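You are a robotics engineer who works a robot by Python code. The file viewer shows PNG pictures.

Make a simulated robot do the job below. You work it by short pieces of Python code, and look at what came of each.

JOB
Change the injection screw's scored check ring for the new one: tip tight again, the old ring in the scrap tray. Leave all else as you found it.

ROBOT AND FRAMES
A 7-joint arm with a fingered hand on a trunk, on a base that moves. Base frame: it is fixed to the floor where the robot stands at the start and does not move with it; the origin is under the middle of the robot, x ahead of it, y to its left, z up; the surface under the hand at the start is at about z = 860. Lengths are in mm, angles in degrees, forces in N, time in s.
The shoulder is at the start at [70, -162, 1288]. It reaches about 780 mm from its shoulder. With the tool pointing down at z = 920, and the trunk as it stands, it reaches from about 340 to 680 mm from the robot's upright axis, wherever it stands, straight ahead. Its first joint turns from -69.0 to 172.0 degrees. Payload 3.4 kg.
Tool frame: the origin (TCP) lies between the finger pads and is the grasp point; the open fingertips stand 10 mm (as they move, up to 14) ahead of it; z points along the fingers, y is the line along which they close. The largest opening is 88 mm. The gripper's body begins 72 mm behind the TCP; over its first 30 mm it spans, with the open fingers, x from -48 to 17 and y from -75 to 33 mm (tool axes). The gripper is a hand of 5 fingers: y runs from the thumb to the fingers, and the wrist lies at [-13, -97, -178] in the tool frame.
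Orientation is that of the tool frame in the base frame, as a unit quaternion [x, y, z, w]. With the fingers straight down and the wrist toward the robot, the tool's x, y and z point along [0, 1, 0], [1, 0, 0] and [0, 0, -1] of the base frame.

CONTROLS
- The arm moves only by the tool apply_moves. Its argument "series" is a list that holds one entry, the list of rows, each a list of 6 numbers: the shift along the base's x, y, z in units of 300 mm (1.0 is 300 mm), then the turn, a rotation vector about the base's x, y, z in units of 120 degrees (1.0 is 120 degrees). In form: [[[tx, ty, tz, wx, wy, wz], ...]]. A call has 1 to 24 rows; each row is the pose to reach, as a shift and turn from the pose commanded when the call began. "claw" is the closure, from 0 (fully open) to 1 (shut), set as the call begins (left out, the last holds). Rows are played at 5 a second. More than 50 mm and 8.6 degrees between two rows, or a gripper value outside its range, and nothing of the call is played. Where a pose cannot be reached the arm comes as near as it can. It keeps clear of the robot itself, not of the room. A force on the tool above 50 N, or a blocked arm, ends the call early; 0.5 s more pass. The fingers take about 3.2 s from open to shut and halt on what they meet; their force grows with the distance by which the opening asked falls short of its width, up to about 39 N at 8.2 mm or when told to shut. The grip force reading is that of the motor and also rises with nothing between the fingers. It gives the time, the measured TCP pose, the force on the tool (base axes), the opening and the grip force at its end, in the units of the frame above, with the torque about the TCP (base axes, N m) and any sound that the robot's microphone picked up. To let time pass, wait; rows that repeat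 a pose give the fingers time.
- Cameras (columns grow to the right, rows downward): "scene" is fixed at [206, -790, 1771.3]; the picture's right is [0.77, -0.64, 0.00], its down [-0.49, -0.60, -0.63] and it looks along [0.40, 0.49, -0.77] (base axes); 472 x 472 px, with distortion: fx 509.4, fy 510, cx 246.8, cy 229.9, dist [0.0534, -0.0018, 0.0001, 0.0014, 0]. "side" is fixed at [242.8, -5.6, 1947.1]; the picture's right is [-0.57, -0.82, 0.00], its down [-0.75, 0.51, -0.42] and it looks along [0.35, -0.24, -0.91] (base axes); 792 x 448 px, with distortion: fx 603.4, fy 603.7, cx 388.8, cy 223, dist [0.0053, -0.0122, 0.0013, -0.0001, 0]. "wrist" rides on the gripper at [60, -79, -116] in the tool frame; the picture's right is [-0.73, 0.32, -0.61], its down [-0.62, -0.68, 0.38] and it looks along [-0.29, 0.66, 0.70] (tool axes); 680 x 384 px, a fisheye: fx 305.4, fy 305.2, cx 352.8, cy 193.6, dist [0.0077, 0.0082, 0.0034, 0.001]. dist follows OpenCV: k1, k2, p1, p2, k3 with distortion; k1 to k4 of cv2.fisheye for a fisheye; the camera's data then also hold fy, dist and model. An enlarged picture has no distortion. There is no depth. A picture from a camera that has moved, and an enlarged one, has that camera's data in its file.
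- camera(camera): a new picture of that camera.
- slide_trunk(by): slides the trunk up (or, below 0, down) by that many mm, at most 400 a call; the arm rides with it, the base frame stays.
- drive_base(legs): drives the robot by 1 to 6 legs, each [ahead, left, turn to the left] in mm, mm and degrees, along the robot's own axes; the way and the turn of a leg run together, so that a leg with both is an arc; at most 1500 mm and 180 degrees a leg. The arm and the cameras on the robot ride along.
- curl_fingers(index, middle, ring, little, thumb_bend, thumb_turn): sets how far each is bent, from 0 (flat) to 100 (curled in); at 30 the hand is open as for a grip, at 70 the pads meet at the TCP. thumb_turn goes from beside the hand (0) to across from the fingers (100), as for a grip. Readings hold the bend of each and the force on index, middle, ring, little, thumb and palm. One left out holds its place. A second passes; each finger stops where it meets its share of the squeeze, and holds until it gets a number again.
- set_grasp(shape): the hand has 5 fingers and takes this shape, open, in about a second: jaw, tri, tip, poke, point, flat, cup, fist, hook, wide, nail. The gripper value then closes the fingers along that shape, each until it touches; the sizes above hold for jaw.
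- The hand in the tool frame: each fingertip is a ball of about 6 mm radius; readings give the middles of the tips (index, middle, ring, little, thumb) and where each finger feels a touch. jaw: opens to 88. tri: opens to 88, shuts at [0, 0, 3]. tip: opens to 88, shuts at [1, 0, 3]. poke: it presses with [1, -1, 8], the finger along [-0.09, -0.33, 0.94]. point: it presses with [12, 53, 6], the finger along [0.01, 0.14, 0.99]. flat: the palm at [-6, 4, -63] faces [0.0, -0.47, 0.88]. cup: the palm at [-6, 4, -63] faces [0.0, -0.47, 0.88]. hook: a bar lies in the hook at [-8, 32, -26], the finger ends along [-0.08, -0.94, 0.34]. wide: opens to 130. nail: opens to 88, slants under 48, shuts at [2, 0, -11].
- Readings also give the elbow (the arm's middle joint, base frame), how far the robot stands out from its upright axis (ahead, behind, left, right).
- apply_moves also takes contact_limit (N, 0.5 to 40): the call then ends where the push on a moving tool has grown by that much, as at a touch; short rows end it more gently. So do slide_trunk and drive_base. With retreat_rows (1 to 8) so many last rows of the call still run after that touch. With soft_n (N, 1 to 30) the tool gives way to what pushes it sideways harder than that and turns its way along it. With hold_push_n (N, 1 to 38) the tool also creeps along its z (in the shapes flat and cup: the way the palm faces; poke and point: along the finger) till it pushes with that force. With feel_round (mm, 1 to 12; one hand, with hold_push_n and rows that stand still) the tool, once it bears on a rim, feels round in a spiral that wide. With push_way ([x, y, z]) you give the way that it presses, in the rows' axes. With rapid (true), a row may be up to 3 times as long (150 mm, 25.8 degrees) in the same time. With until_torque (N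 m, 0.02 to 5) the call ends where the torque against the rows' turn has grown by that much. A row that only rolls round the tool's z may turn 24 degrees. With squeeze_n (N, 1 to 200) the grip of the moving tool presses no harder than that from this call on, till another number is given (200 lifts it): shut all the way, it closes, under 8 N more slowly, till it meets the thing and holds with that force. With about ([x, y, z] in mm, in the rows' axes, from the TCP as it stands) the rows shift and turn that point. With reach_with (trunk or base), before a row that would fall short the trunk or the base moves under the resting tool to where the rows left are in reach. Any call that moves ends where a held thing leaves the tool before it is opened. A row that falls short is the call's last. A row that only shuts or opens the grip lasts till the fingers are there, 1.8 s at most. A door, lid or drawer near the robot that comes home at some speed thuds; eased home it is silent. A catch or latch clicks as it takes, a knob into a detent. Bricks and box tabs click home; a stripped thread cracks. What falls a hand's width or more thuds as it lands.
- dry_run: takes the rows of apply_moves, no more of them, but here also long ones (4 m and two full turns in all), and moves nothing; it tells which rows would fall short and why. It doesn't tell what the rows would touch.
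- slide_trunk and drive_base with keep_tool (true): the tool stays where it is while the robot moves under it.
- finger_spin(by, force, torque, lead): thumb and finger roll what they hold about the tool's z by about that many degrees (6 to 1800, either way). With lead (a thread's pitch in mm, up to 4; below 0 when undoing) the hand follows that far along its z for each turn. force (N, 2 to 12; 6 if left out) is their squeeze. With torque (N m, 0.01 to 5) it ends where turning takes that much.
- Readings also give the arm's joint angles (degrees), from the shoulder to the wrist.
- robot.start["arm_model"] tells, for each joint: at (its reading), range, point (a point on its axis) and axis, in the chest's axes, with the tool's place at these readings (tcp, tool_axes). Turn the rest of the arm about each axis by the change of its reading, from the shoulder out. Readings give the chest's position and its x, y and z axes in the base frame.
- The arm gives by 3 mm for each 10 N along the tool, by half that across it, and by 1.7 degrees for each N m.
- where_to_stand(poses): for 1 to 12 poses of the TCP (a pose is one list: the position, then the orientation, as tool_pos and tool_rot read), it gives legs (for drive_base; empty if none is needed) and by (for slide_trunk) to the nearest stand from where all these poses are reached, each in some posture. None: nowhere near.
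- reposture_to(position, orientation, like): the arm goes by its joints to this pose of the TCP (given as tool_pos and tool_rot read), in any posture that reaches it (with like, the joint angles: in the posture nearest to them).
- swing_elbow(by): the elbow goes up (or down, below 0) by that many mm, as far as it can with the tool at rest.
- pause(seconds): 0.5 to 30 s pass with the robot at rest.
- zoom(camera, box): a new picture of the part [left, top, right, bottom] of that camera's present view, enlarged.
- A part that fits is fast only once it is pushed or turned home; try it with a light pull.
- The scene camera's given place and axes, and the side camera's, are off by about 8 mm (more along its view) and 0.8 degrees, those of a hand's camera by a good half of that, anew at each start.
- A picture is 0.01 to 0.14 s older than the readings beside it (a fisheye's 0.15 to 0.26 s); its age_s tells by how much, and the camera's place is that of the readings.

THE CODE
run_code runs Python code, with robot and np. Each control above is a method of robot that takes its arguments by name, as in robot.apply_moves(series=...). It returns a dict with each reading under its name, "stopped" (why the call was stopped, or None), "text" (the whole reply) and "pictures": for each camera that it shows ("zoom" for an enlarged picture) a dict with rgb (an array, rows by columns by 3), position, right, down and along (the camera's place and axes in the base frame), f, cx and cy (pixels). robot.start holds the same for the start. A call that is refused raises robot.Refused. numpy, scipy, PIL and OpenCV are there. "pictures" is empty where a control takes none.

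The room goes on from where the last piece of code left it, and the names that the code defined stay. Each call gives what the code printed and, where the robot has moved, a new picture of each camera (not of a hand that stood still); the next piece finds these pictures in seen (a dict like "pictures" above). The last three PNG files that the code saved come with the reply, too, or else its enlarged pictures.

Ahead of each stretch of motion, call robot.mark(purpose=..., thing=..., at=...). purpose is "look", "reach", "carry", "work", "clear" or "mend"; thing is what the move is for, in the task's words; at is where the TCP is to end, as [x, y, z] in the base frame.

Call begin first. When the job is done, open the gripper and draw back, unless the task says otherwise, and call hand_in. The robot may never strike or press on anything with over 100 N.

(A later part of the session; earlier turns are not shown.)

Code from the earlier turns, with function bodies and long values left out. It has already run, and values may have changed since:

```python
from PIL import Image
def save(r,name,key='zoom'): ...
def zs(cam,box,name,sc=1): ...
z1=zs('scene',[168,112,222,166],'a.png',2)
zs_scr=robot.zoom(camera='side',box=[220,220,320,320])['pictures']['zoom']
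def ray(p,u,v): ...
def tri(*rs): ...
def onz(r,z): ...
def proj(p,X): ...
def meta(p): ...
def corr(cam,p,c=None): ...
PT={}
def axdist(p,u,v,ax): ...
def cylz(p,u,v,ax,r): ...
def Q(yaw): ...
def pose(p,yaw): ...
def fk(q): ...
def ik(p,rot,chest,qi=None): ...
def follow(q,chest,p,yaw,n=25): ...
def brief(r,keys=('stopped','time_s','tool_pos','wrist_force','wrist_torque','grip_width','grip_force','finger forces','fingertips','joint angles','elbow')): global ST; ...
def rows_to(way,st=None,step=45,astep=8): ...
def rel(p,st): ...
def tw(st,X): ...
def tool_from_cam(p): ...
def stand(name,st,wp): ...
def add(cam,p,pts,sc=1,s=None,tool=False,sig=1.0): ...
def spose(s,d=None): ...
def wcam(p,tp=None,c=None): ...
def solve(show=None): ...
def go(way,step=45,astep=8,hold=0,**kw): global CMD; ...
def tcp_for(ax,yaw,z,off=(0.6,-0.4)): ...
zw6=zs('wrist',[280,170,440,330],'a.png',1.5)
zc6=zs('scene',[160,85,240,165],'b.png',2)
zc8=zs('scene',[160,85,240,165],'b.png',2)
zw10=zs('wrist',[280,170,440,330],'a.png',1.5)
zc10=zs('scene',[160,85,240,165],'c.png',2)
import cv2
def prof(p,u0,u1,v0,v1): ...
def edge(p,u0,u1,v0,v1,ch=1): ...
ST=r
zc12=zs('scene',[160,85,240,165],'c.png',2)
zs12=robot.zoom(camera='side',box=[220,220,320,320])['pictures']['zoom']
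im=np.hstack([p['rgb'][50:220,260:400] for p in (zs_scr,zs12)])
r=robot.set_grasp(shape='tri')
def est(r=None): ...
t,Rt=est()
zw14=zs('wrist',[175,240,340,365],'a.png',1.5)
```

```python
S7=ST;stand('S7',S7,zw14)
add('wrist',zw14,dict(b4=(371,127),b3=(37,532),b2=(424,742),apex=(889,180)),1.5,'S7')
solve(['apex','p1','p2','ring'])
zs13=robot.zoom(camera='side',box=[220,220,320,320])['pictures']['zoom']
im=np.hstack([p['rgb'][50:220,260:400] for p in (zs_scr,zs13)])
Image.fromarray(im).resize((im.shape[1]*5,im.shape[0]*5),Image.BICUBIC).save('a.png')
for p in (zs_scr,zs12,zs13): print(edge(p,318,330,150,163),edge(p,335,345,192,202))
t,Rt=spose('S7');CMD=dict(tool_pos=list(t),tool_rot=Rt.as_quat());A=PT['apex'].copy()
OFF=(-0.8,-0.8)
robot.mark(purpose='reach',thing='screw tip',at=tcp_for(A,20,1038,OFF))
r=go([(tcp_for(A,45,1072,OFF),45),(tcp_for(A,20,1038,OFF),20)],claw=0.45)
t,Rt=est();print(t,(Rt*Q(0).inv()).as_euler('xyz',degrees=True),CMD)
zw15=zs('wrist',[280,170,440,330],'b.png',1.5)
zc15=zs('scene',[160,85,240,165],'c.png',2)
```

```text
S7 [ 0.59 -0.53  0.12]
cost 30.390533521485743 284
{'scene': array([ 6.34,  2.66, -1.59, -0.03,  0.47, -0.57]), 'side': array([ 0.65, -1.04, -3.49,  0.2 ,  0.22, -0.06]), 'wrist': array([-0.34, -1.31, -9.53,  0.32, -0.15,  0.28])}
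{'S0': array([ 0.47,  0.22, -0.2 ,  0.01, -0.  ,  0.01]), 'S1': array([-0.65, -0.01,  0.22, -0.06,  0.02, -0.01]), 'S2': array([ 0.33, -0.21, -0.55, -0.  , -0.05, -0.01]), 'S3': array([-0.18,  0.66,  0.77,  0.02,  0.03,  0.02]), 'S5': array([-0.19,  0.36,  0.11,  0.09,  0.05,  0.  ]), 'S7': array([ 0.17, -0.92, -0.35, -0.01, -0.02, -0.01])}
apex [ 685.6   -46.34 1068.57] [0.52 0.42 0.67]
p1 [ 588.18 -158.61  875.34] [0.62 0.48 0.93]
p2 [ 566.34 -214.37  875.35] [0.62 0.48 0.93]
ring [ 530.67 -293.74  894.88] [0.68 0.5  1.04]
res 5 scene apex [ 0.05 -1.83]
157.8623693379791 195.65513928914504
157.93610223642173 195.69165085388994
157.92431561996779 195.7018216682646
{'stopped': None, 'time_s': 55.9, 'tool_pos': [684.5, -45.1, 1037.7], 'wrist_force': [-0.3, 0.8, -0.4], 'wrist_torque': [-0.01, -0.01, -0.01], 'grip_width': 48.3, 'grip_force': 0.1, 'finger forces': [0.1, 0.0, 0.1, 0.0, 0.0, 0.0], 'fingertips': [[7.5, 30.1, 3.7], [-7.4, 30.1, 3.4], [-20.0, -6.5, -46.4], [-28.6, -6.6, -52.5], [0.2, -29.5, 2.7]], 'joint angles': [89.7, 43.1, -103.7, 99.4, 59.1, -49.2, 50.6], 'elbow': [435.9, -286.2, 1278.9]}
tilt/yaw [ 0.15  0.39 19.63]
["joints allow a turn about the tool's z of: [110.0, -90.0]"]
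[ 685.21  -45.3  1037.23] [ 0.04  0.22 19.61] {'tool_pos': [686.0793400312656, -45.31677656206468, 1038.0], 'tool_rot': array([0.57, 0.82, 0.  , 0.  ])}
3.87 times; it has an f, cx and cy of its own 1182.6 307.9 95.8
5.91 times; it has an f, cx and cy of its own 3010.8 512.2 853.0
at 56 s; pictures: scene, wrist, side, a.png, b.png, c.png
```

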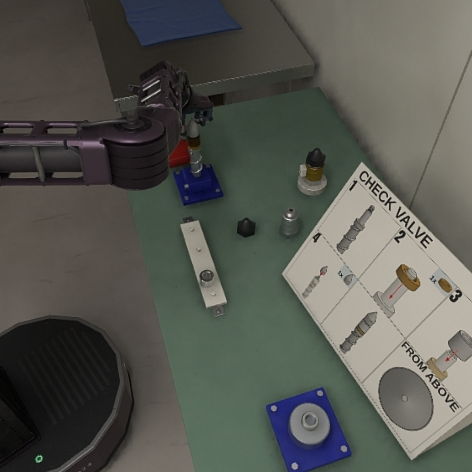

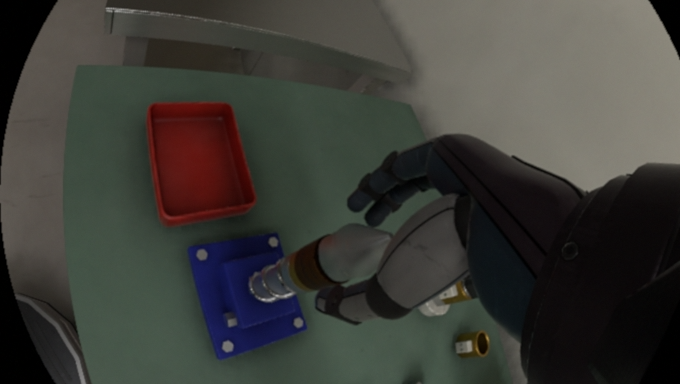

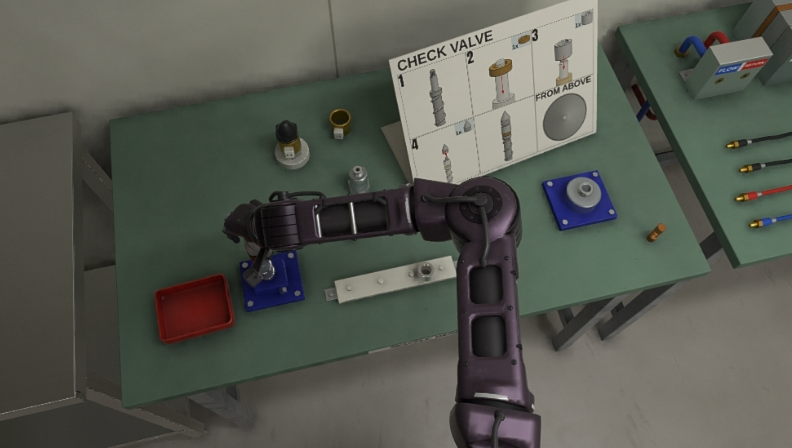

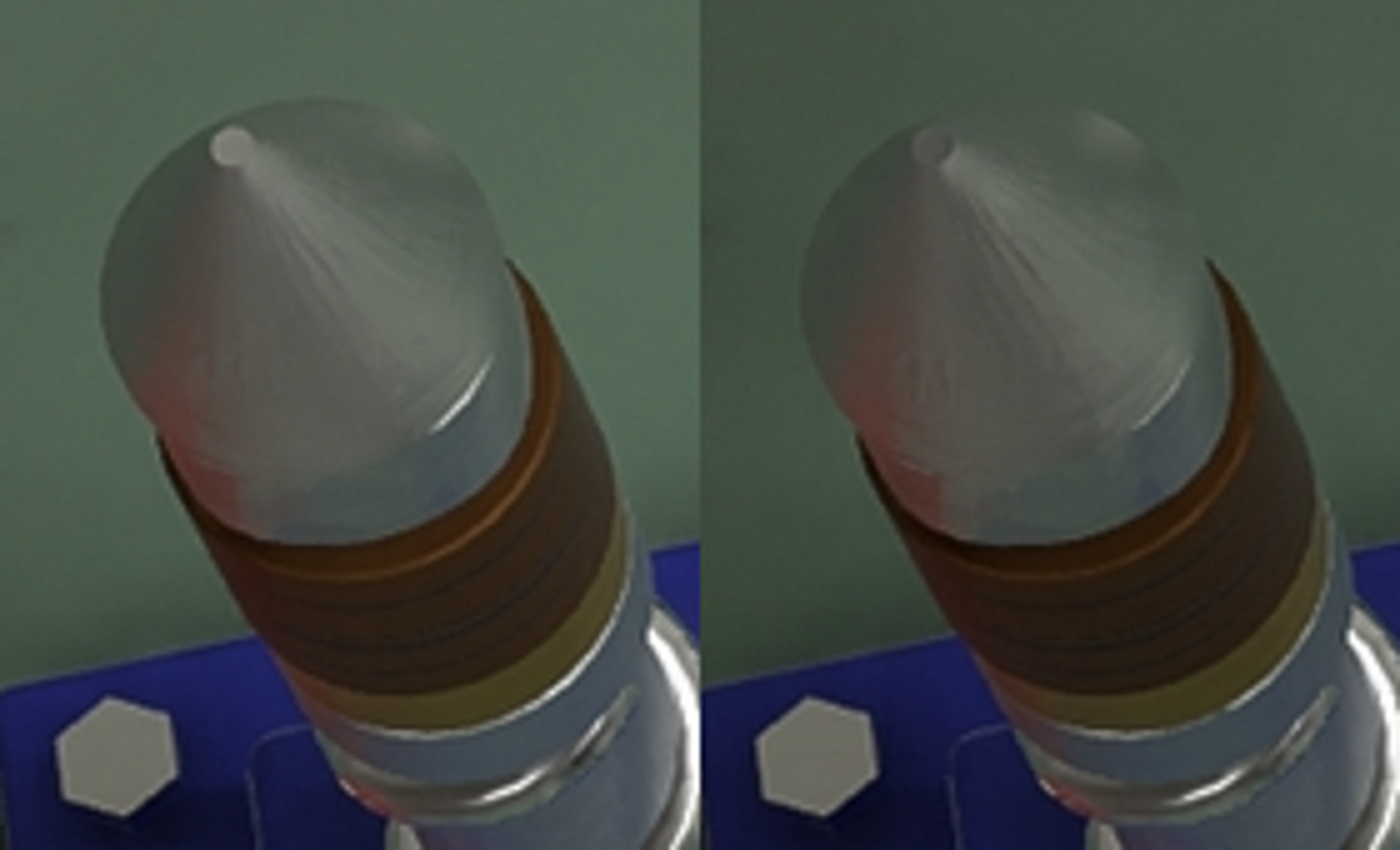

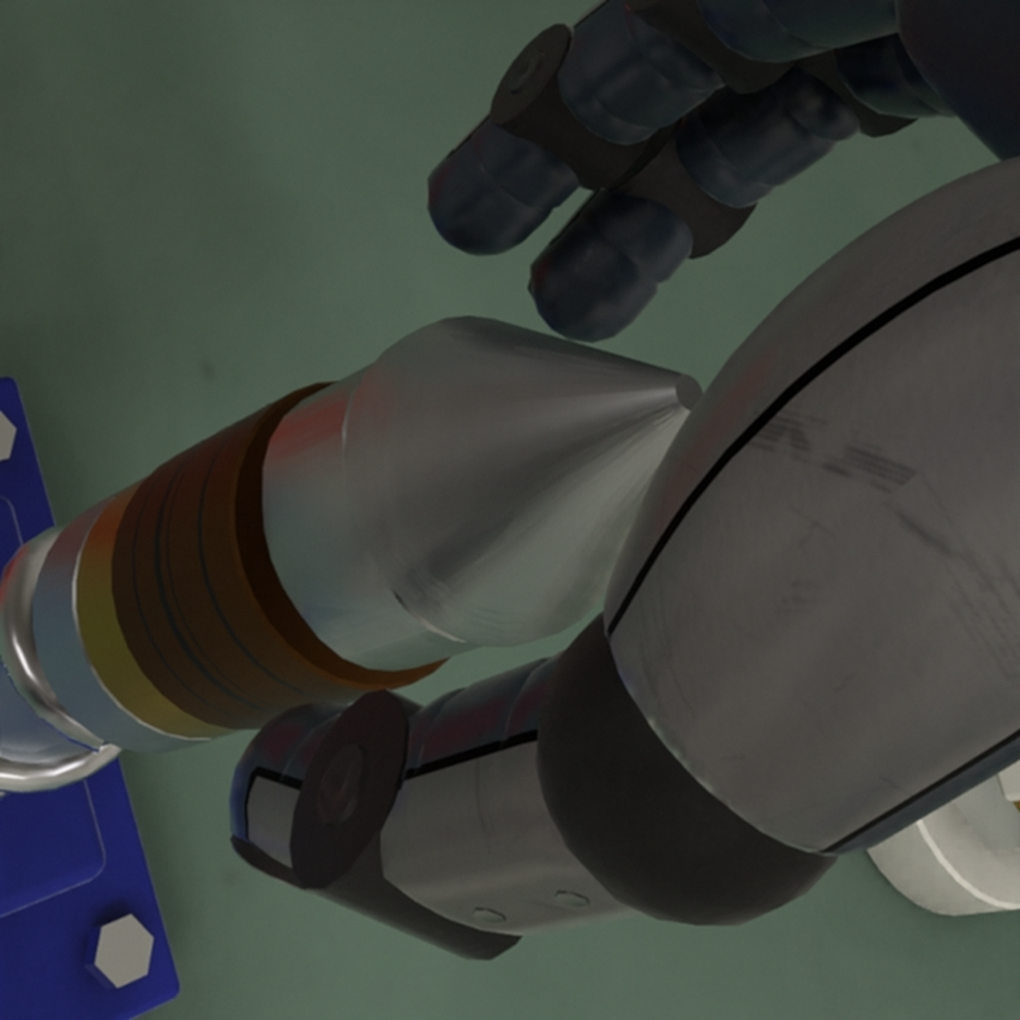

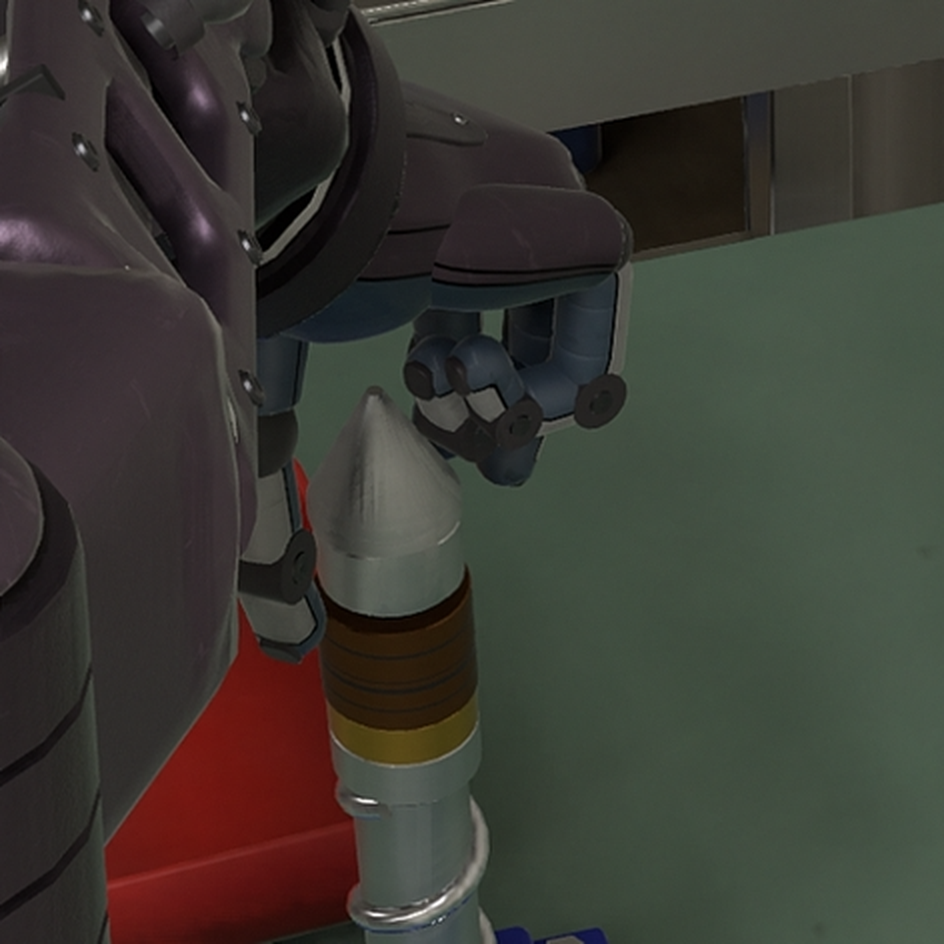

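```python
g=np.array(CMD['tool_pos'])+[0,-1.3,1.0]
r=go([(g,20)],claw=1.0,squeeze_n=200,hold=4)
zc16=zs('scene',[160,85,240,165],'a.png',2)
robot.mark(purpose='work',thing='screw tip',at=[685.6,-46.3,1038])
r=go([(g,38)],astep=3,until_torque=0.6)
zw17=zs('wrist',[280,170,440,330],'b.png',1.5)
zc17=zs('scene',[160,85,240,165],'c.png',2)
```

```text
{'stopped': None, 'time_s': 57.4, 'tool_pos': [685.0, -45.8, 1039.1], 'wrist_force': [-0.9, 1.1, 0.3], 'wrist_torque': [0.02, -0.03, 0.04], 'grip_width': 21.5, 'grip_force': 38.8, 'finger forces': [9.1, 9.9, 0.0, 0.0, 18.9, 0.0], 'fingertips': [[7.0, 16.0, 3.3], [-7.6, 16.3, 2.9], [-20.3, -6.1, -47.5], [-29.7, -6.6, -53.3], [0.1, -18.0, 2.7]], 'joint angles': [89.8, 43.4, -103.6, 99.6, 59.4, -49.2, 50.1], 'elbow': [433.2, -285.9, 1280.6]}
tilt/yaw [ 0.22  0.29 19.79]
['mean force: [0.23, 0.18, -0.1]', 'touch: [[4.8, 13.4, 3.2], [-6.4, 13.3, 3.8], -, -, [0.7, -13.7, 2.1]]', "joints allow a turn about the tool's z of: [110.0, -90.0]"]
5.91 times; it has an f, cx and cy of its own 3010.8 512.2 853.0
{'stopped': None, 'time_s': 59.3, 'tool_pos': [685.7, -48.7, 1038.7], 'wrist_force': [1.5, -4.4, 0.3], 'wrist_torque': [-0.09, -0.06, -0.22], 'grip_width': 14.4, 'grip_force': 39.1, 'finger forces': [20.3, 22.6, 0.0, 0.0, 38.2, 0.0], 'fingertips': [[8.1, 15.2, 2.9], [-9.1, 13.5, 2.9], [-21.0, -5.1, -55.5], [-30.7, -4.9, -58.5], [6.8, -17.3, 2.2]], 'joint angles': [89.9, 44.5, -104.3, 94.2, 77.1, -39.9, 18.7], 'elbow': [427.1, -289.7, 1285.0]}
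tilt/yaw [ 0.05 -0.1  37.64]
['touch: [[7.1, 13.3, 3.1], [-6.1, 10.6, 6.9], -, -, [4.8, -13.7, 2.1]]', "joints allow a turn about the tool's z of: [130.0, -70.0]"]
3.87 times; it has an f, cx and cy of its own 1182.6 307.9 95.8
5.91 times; it has an f, cx and cy of its own 3010.8 512.2 853.0
at 59 s; pictures: scene, wrist, side, a.png, b.png, c.png
```

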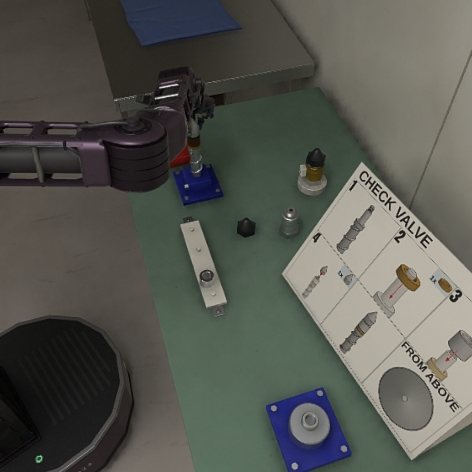

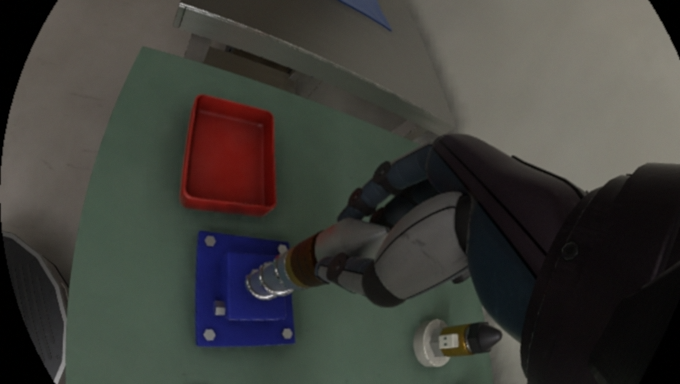

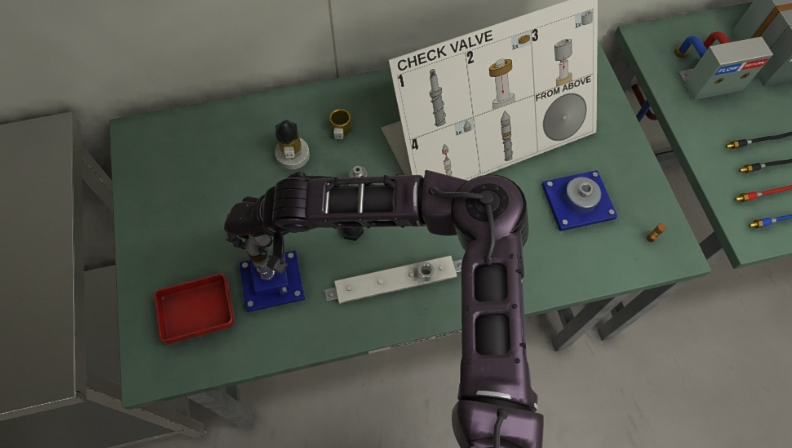

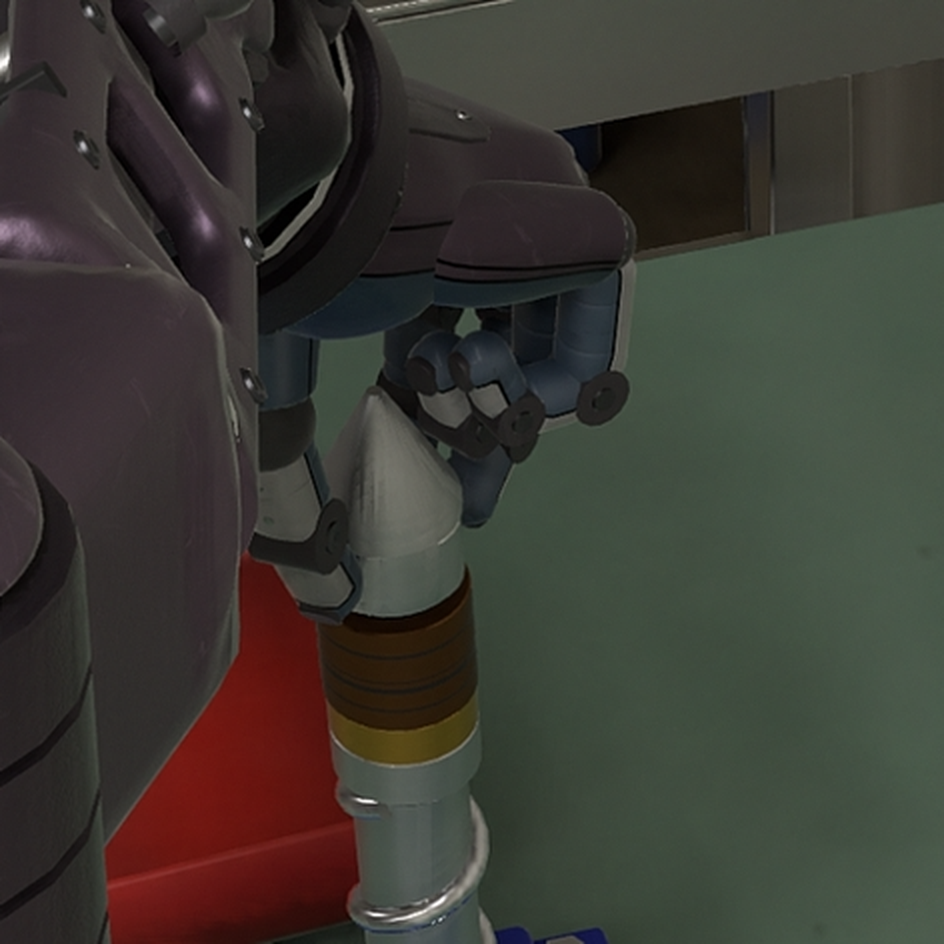

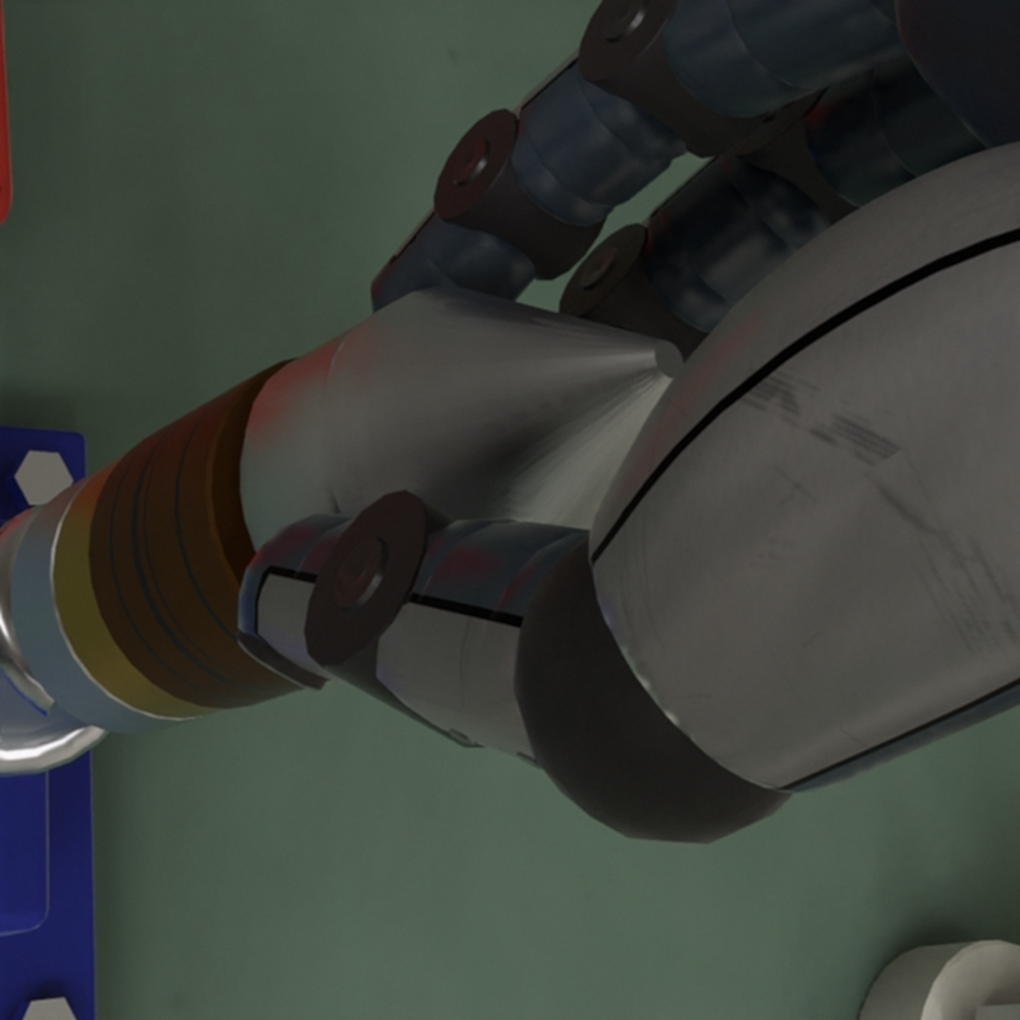

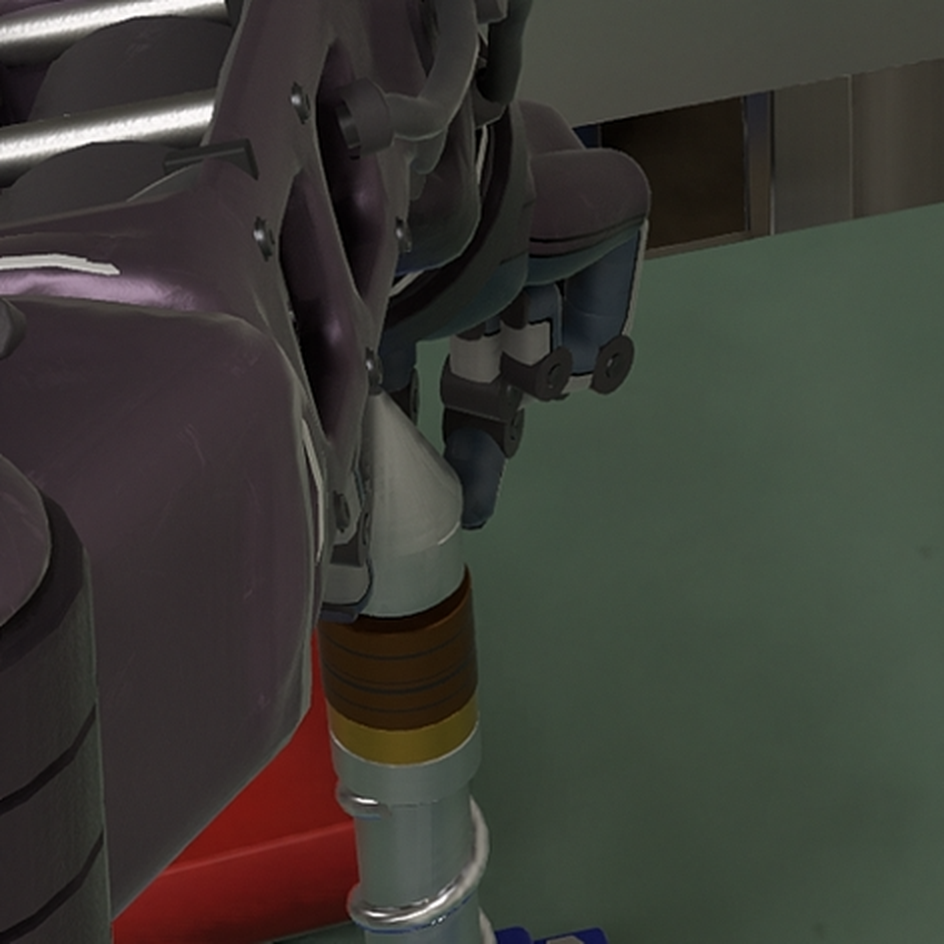

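```python
def rim(p,us=range(188,226),v0=280,v1=316):
    out=[]
    for u in us:
        a=p['rgb'][v0:v1,u].astype(float);a=a[:,1]+a[:,2];d=-np.diff(a);k=d.argmax();w=np.maximum(d[max(k-2,0):k+3],0)
        out.append(v0+(np.arange(max(k-2,0),max(k-2,0)+len(w))*w).sum()/w.sum())
    return np.array(out)
b=rim(zc6)
for n,p in dict(zc8=zc8,zc10=zc10,zc15=zc15,zc16=zc16,zc17=zc17).items(): print(n,(rim(p)-b).mean().round(3),(rim(p)-b).std().round(2))
def unwrap(p,q,z0=1027,z1=1060):
    th=np.radians(np.arange(60,330,0.25));zz=np.arange(z1,z0,-0.125);TH,Z=np.meshgrid(th,zz)
    rr=np.where(Z<1041.3,13.7,np.where(Z<1043.8,14.3,14.3-(Z-1043.8)*0.53))
    X=np.stack([A[0]+rr*np.cos(TH),A[1]+rr*np.sin(TH),Z],-1)-q['position'];d=X@q['along']
    u=q['cx']+q['f']*(X@q['right'])/d;v=q['cy']+q['f']*(X@q['down'])/d
    im=cv2.remap(p['rgb'],u.astype(np.float32),v.astype(np.float32),cv2.INTER_CUBIC).astype(float).mean(2)
    return np.clip(128+12*(cv2.GaussianBlur(im,(0,0),1.2)-cv2.GaussianBlur(im,(0,0),14)),0,255).astype(np.uint8)
ims=[unwrap(zw6,wcam(zw6,spose('S3'))),unwrap(zw10,wcam(zw10,spose('S5'))),unwrap(zw15,wcam(zw15,tool_from_cam(zw15))),unwrap(zw17,wcam(zw17,tool_from_cam(zw17)))]
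Image.fromarray(np.vstack(ims)).save('a.png')
ims=[unwrap(p,corr('side',meta(p))) for p in (zs_scr,zs13)]+[unwrap(p,corr('scene',meta(p))) for p in (z1,zc15)]
Image.fromarray(np.vstack(ims)).save('b.png')
```

```text
zc8 -0.036 0.07
zc10 -0.004 0.07
zc15 0.001 0.06
zc16 -0.01 0.07
zc17 -0.02 0.08
at 59 s; pictures: a.png, b.png
```

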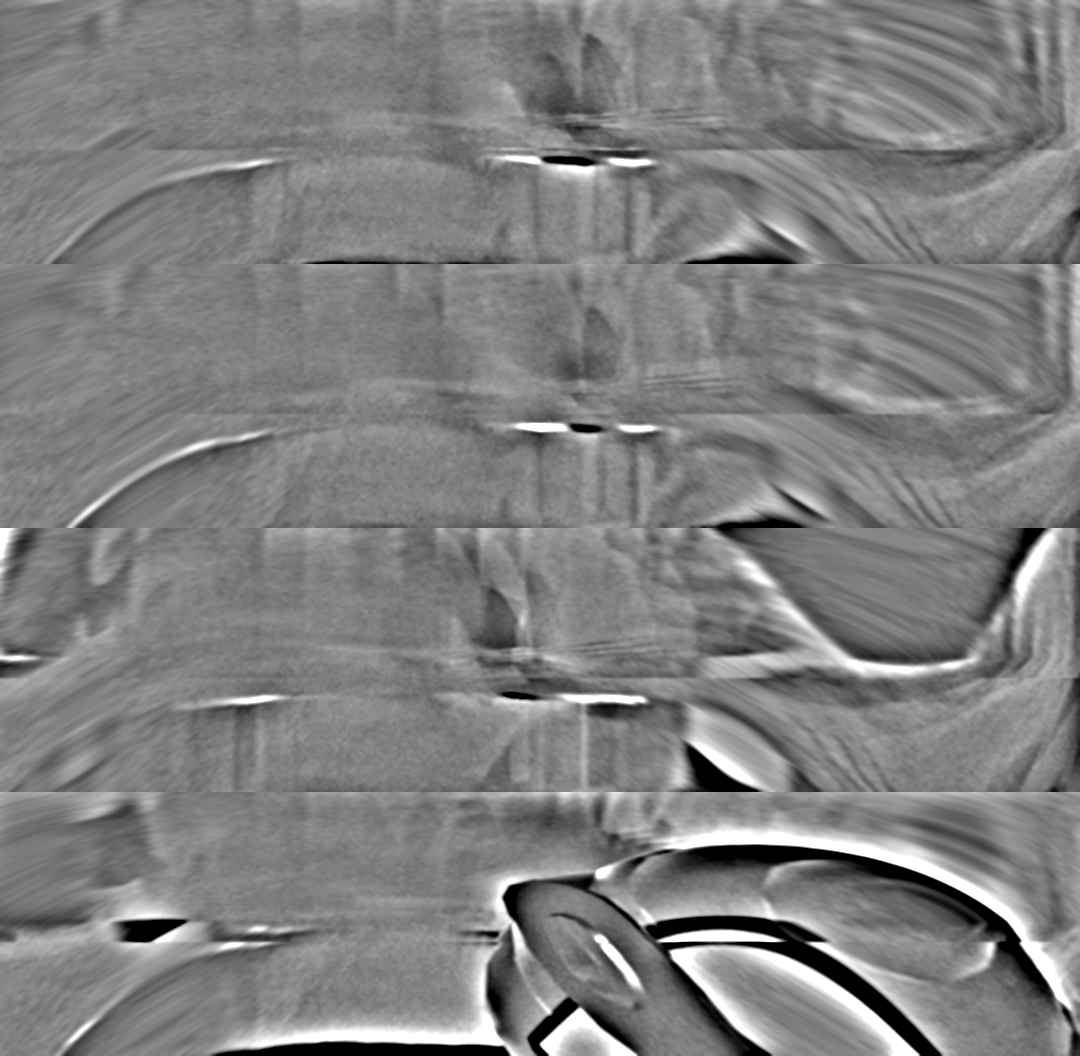

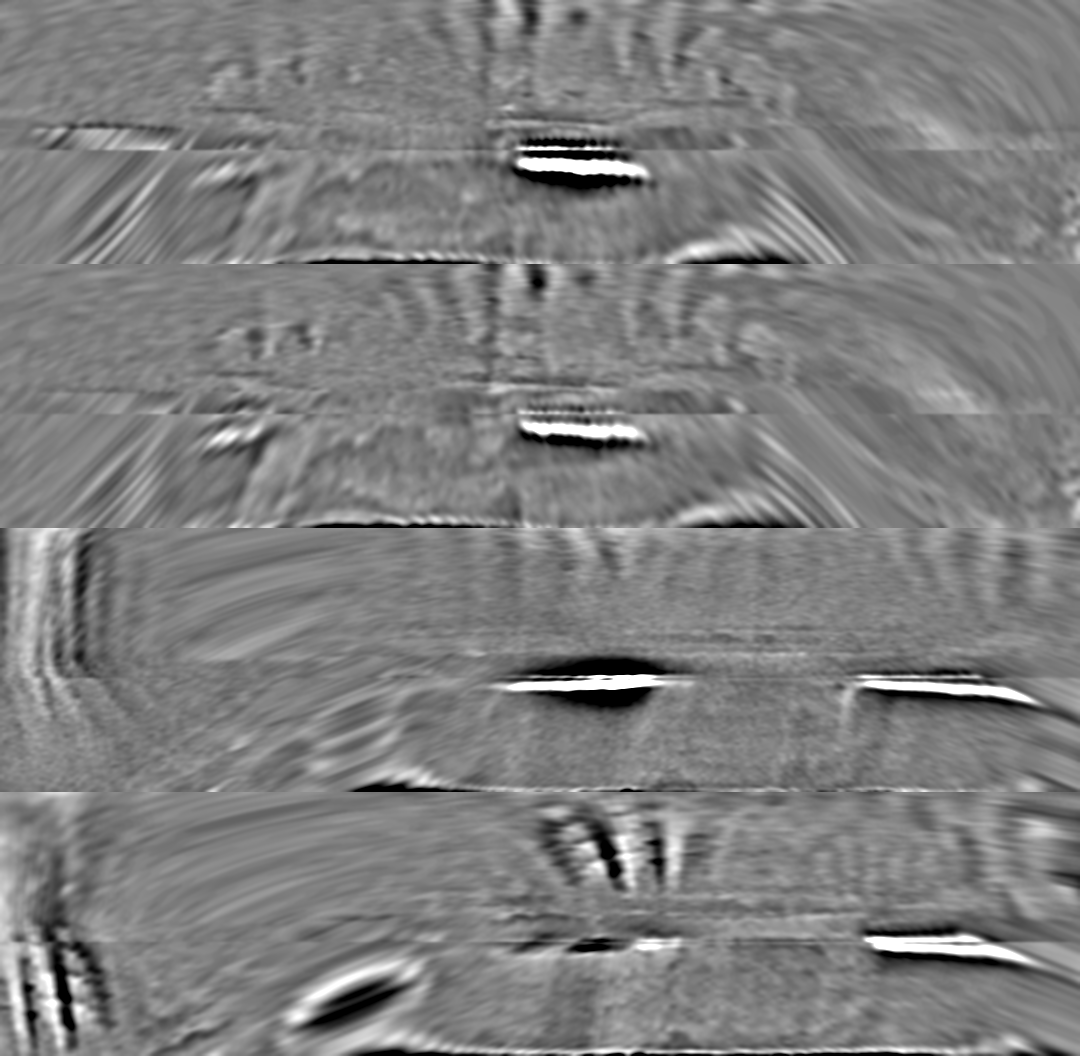

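```python
r=go([(g,20),(g,-15)],astep=4,until_torque=0.7)
zw18=zs('wrist',[280,170,440,330],'b.png',1.5)
zc18=zs('scene',[160,85,240,165],'c.png',2)
print((rim(zc18)-b).mean(),(rim(zc18)-b).std())
```

```text
{'stopped': None, 'time_s': 62.6, 'tool_pos': [686.5, -41.7, 1038.3], 'wrist_force': [2.7, 8.3, -0.5], 'wrist_torque': [0.11, -0.23, 0.39], 'grip_width': 12.5, 'grip_force': 39.0, 'finger forces': [27.8, 24.7, 0.1, 0.0, 40.1, 0.0], 'fingertips': [[8.1, 9.4, 2.4], [-6.5, 16.1, 3.4], [-21.5, -4.5, -55.3], [-31.7, -3.6, -59.0], [-14.1, -15.3, -0.6]], 'joint angles': [91.5, 35.8, -105.3, 101.8, 49.5, -72.3, 91.5], 'elbow': [456.2, -250.2, 1283.1]}
tilt/yaw [  0.34  -0.12 -14.13]
['touch: [[5.5, 7.9, 2.3], [-6.1, 14.3, 3.2], -, -, [-12.4, -12.4, -1.0]]', "joints allow a turn about the tool's z of: [70.0, -120.0]"]
3.87 times; it has an f, cx and cy of its own 1182.6 307.9 95.8
5.91 times; it has an f, cx and cy of its own 3010.8 512.2 853.0
-0.03412308719843718 0.05769731601183764
at 63 s; pictures: scene, wrist, side, b.png, c.png
```

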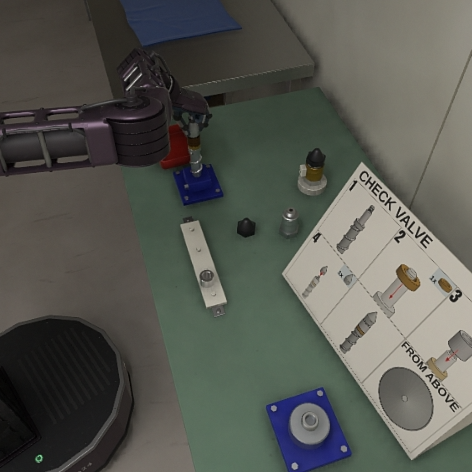

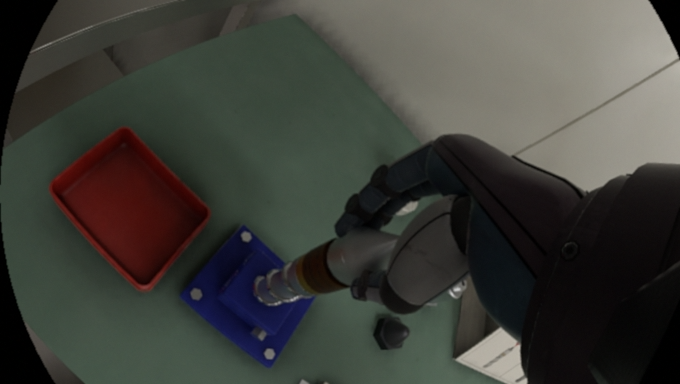

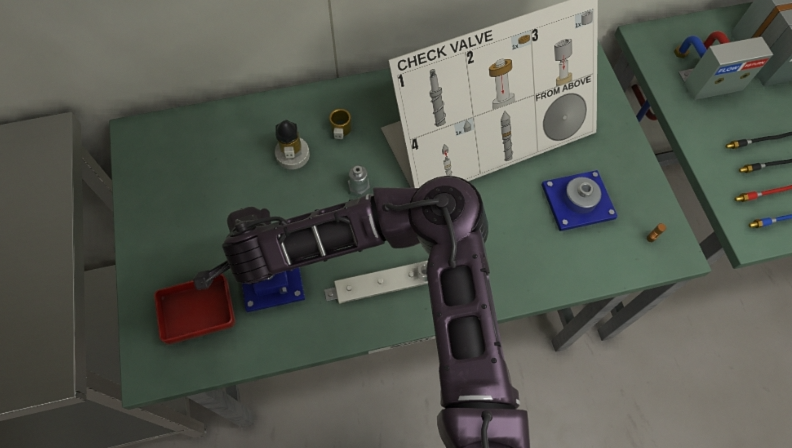

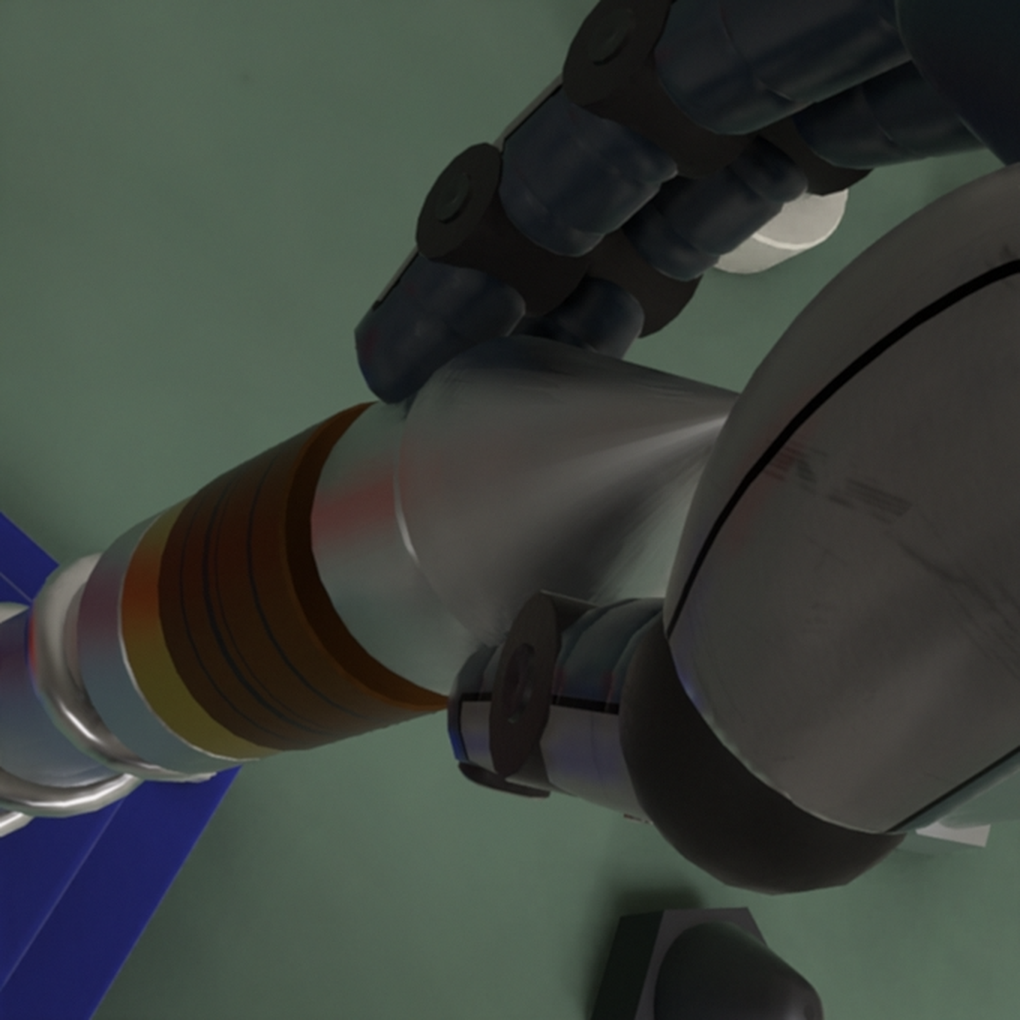

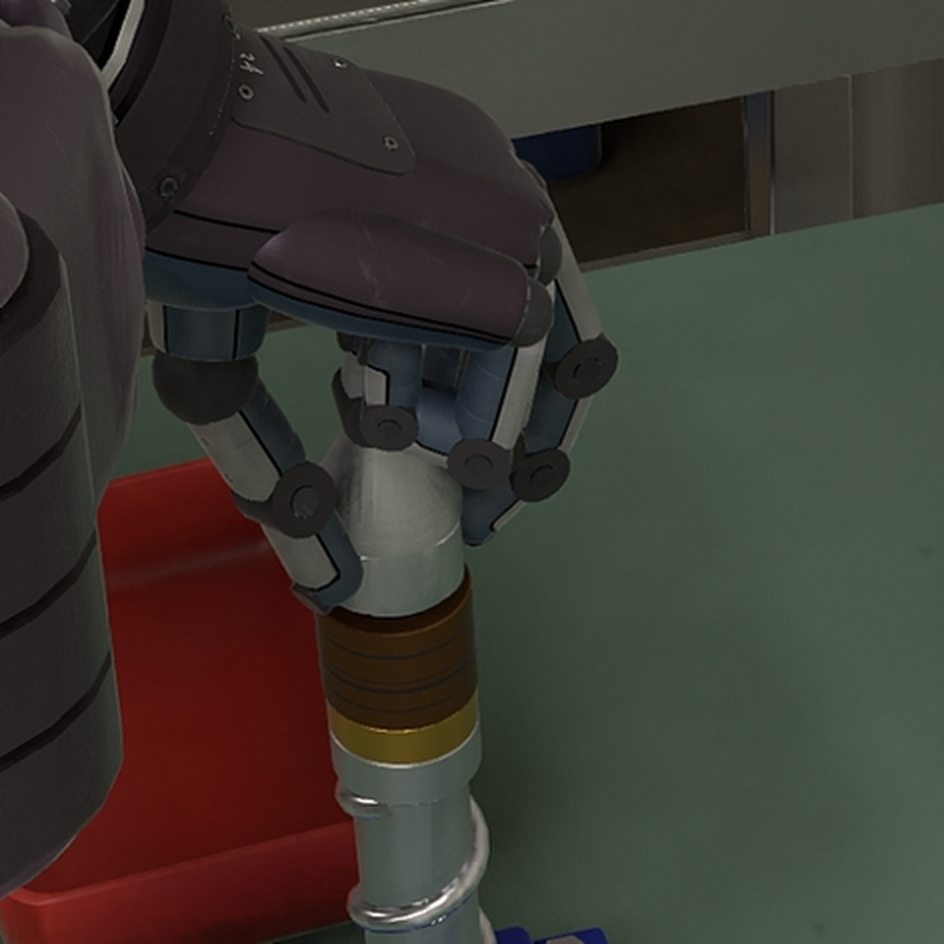

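```python
rw=rows_to([(g,30)],CMD,astep=8)
r=go([(g,-7),(g,1),(g,9),(g,17),(g,25),(g,33),(g,40),(g,45),(g,50),(g,54),(g,58),(g,62)],astep=8.5,until_torque=1.1)
zw19=zs('wrist',[280,170,440,330],'b.png',1.5)
zc19=zs('scene',[160,85,240,165],'c.png',2)
print((rim(zc19)-b).mean(),(rim(zc19)-b).std())
zs19=robot.zoom(camera='side',box=[220,220,320,320])['pictures']['zoom']
print(edge(zs19,318,330,150,163),edge(zs19,335,345,192,202))
```

```text
{'stopped': None, 'time_s': 65.3, 'tool_pos': [690.9, -49.8, 1036.6], 'wrist_force': [11.0, -4.1, -0.8], 'wrist_torque': [0.07, -0.27, -0.27], 'grip_width': 12.9, 'grip_force': 38.5, 'finger forces': [25.7, 33.6, 0.1, 0.0, 41.5, 0.0], 'fingertips': [[5.1, 15.4, 2.7], [-9.1, 9.2, 2.2], [-21.5, -4.5, -55.3], [-31.7, -3.6, -59.0], [16.7, -13.2, 1.5]], 'joint angles': [88.6, 43.0, -101.1, 83.9, 107.0, -43.3, -29.4], 'elbow': [436.0, -282.7, 1271.9]}
tilt/yaw [-0.89 -0.23 61.29]
['touch: [[4.6, 14.0, 2.5], [-5.7, 6.2, 6.9], -, -, [15.4, -10.7, 0.6]]', "joints allow a turn about the tool's z of: [150.0, -50.0]"]
3.87 times; it has an f, cx and cy of its own 1182.6 307.9 95.8
5.91 times; it has an f, cx and cy of its own 3010.8 512.2 853.0
-8.455501679498596 10.972251954459436
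157.85191082802547 195.66760563380282
at 65 s; pictures: scene, wrist, side, b.png, c.png
```

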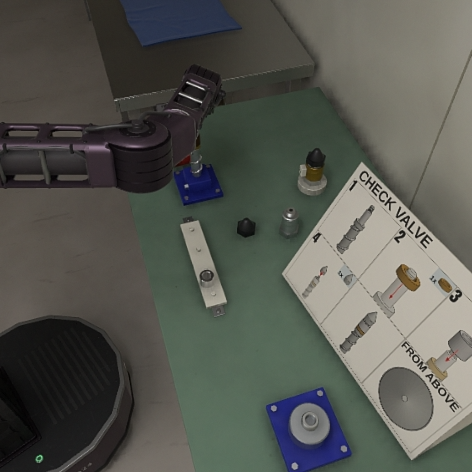

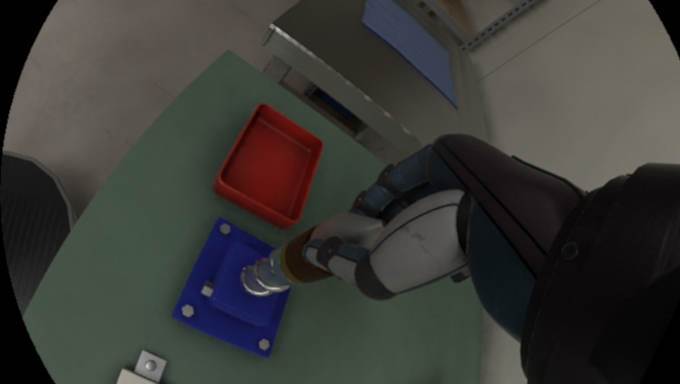

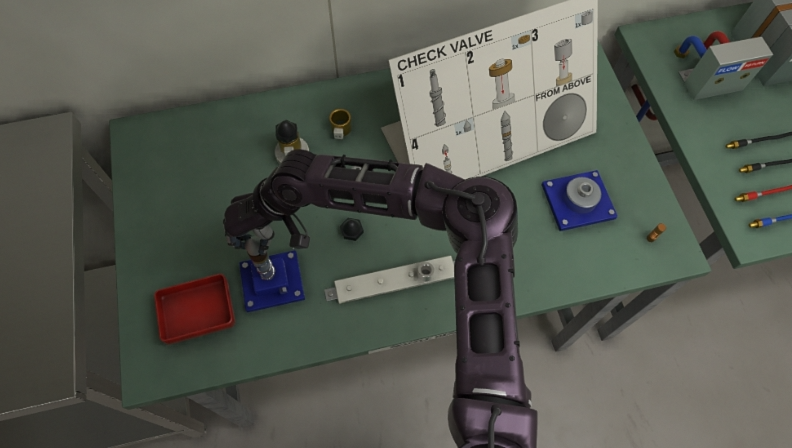

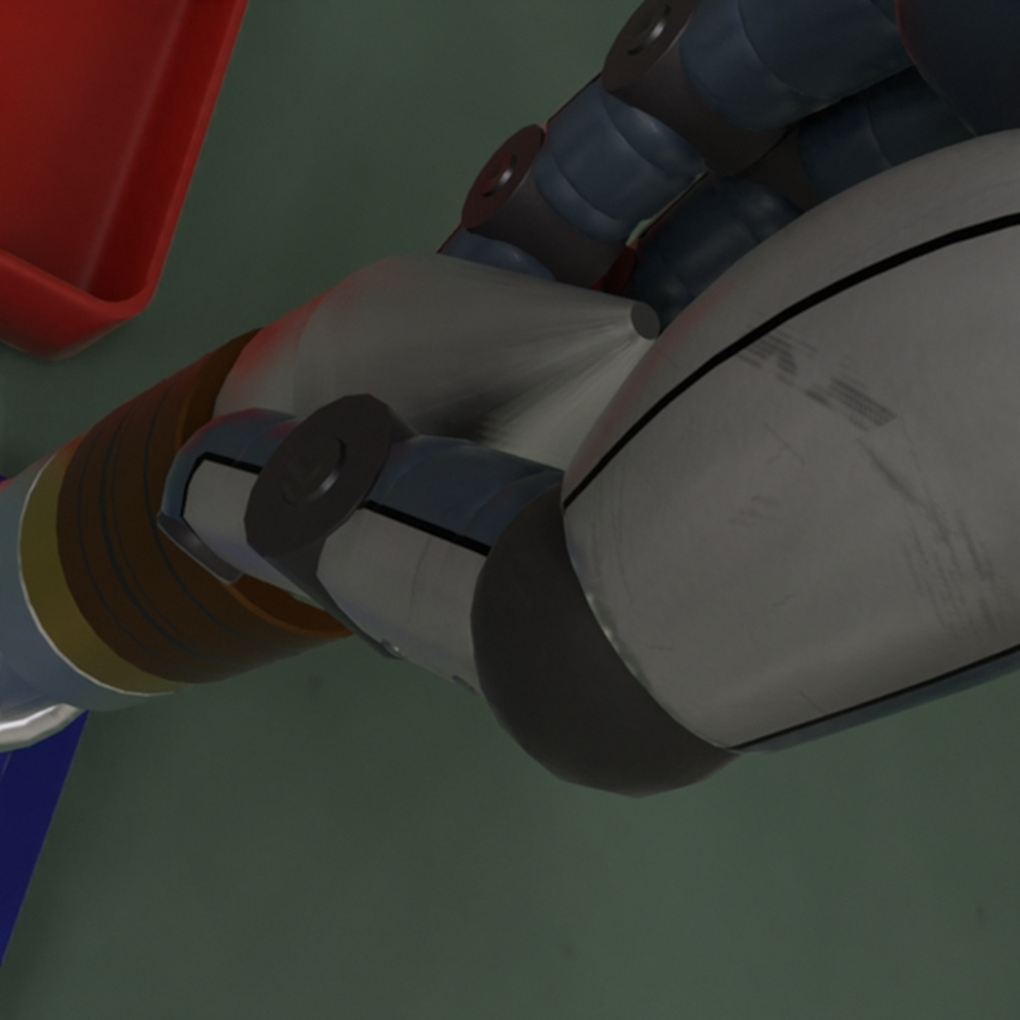

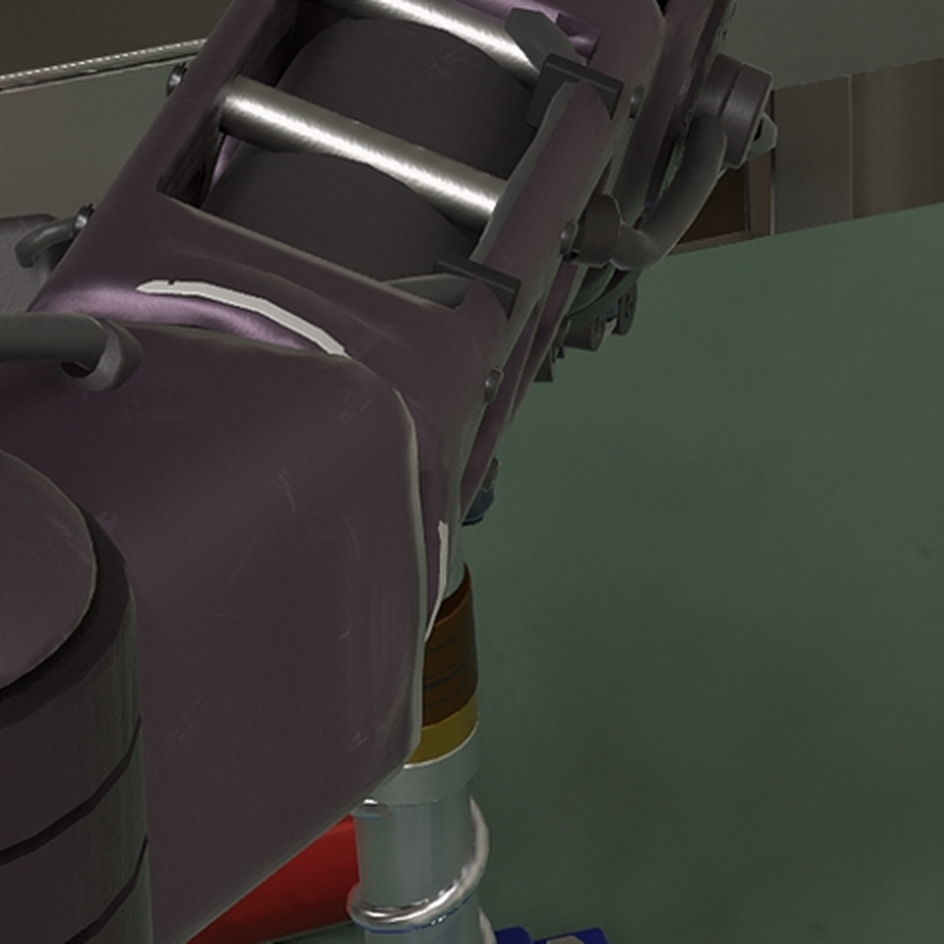

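```python
def circ(r):
    P=np.array(r['fingertips'])[[0,1,4],:2];c=np.linalg.solve(2*(P[1:]-P[0]),(P[1:]**2).sum(1)-(P[0]**2).sum());d=P-c
    ang=np.degrees(np.arctan2(d[:,0]*[1,1,-1],d[:,1]*[1,1,-1]));print('centre',c,'R',np.linalg.norm(d[0]).round(1),'angles',ang)
circ(ST)
r=go([(g,62)],hold=3,squeeze_n=22,claw=1.0);circ(r)
zs19=robot.zoom(camera='side',box=[220,220,320,320])['pictures']['zoom']
print(edge(zs19,318,330,150,163),edge(zs19,335,345,192,202))
zw19=zs('wrist',[280,170,440,330],'b.png',1.5)
```

```text
centre [ 4.1  -1.66] R 17.1 angles [  3.37 -50.54 -47.53]
{'stopped': None, 'time_s': 66.6, 'tool_pos': [683.2, -46.6, 1037.9], 'wrist_force': [-6.1, 0.1, 0.1], 'wrist_torque': [0.01, -0.08, -0.11], 'grip_width': 15.7, 'grip_force': 22.6, 'finger forces': [12.1, 19.0, 0.0, 0.0, 24.3, 0.1], 'fingertips': [[9.1, 14.3, 3.3], [-11.9, 13.8, 2.6], [-21.5, -4.5, -55.3], [-31.7, -3.6, -59.0], [2.4, -17.5, 2.0]], 'joint angles': [88.5, 42.7, -101.1, 83.9, 107.4, -43.8, -29.3], 'elbow': [435.3, -280.6, 1269.3]}
tilt/yaw [-0.22 -0.06 61.51]
['mean force: [4.46, -4.44, 0.27]', 'touch: [[7.2, 11.4, 2.9], [-8.5, 12.2, 4.9], -, -, [1.0, -12.4, 2.4]]', "joints allow a turn about the tool's z of: [150.0, -50.0]"]
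centre [-1.06 -0.16] R 17.7 angles [ 35.09 -37.82 -11.29]
158.57676902536716 195.67542213883678
3.87 times; it has an f, cx and cy of its own 1182.6 307.9 95.8
at 67 s; pictures: scene, wrist, side, b.png
```

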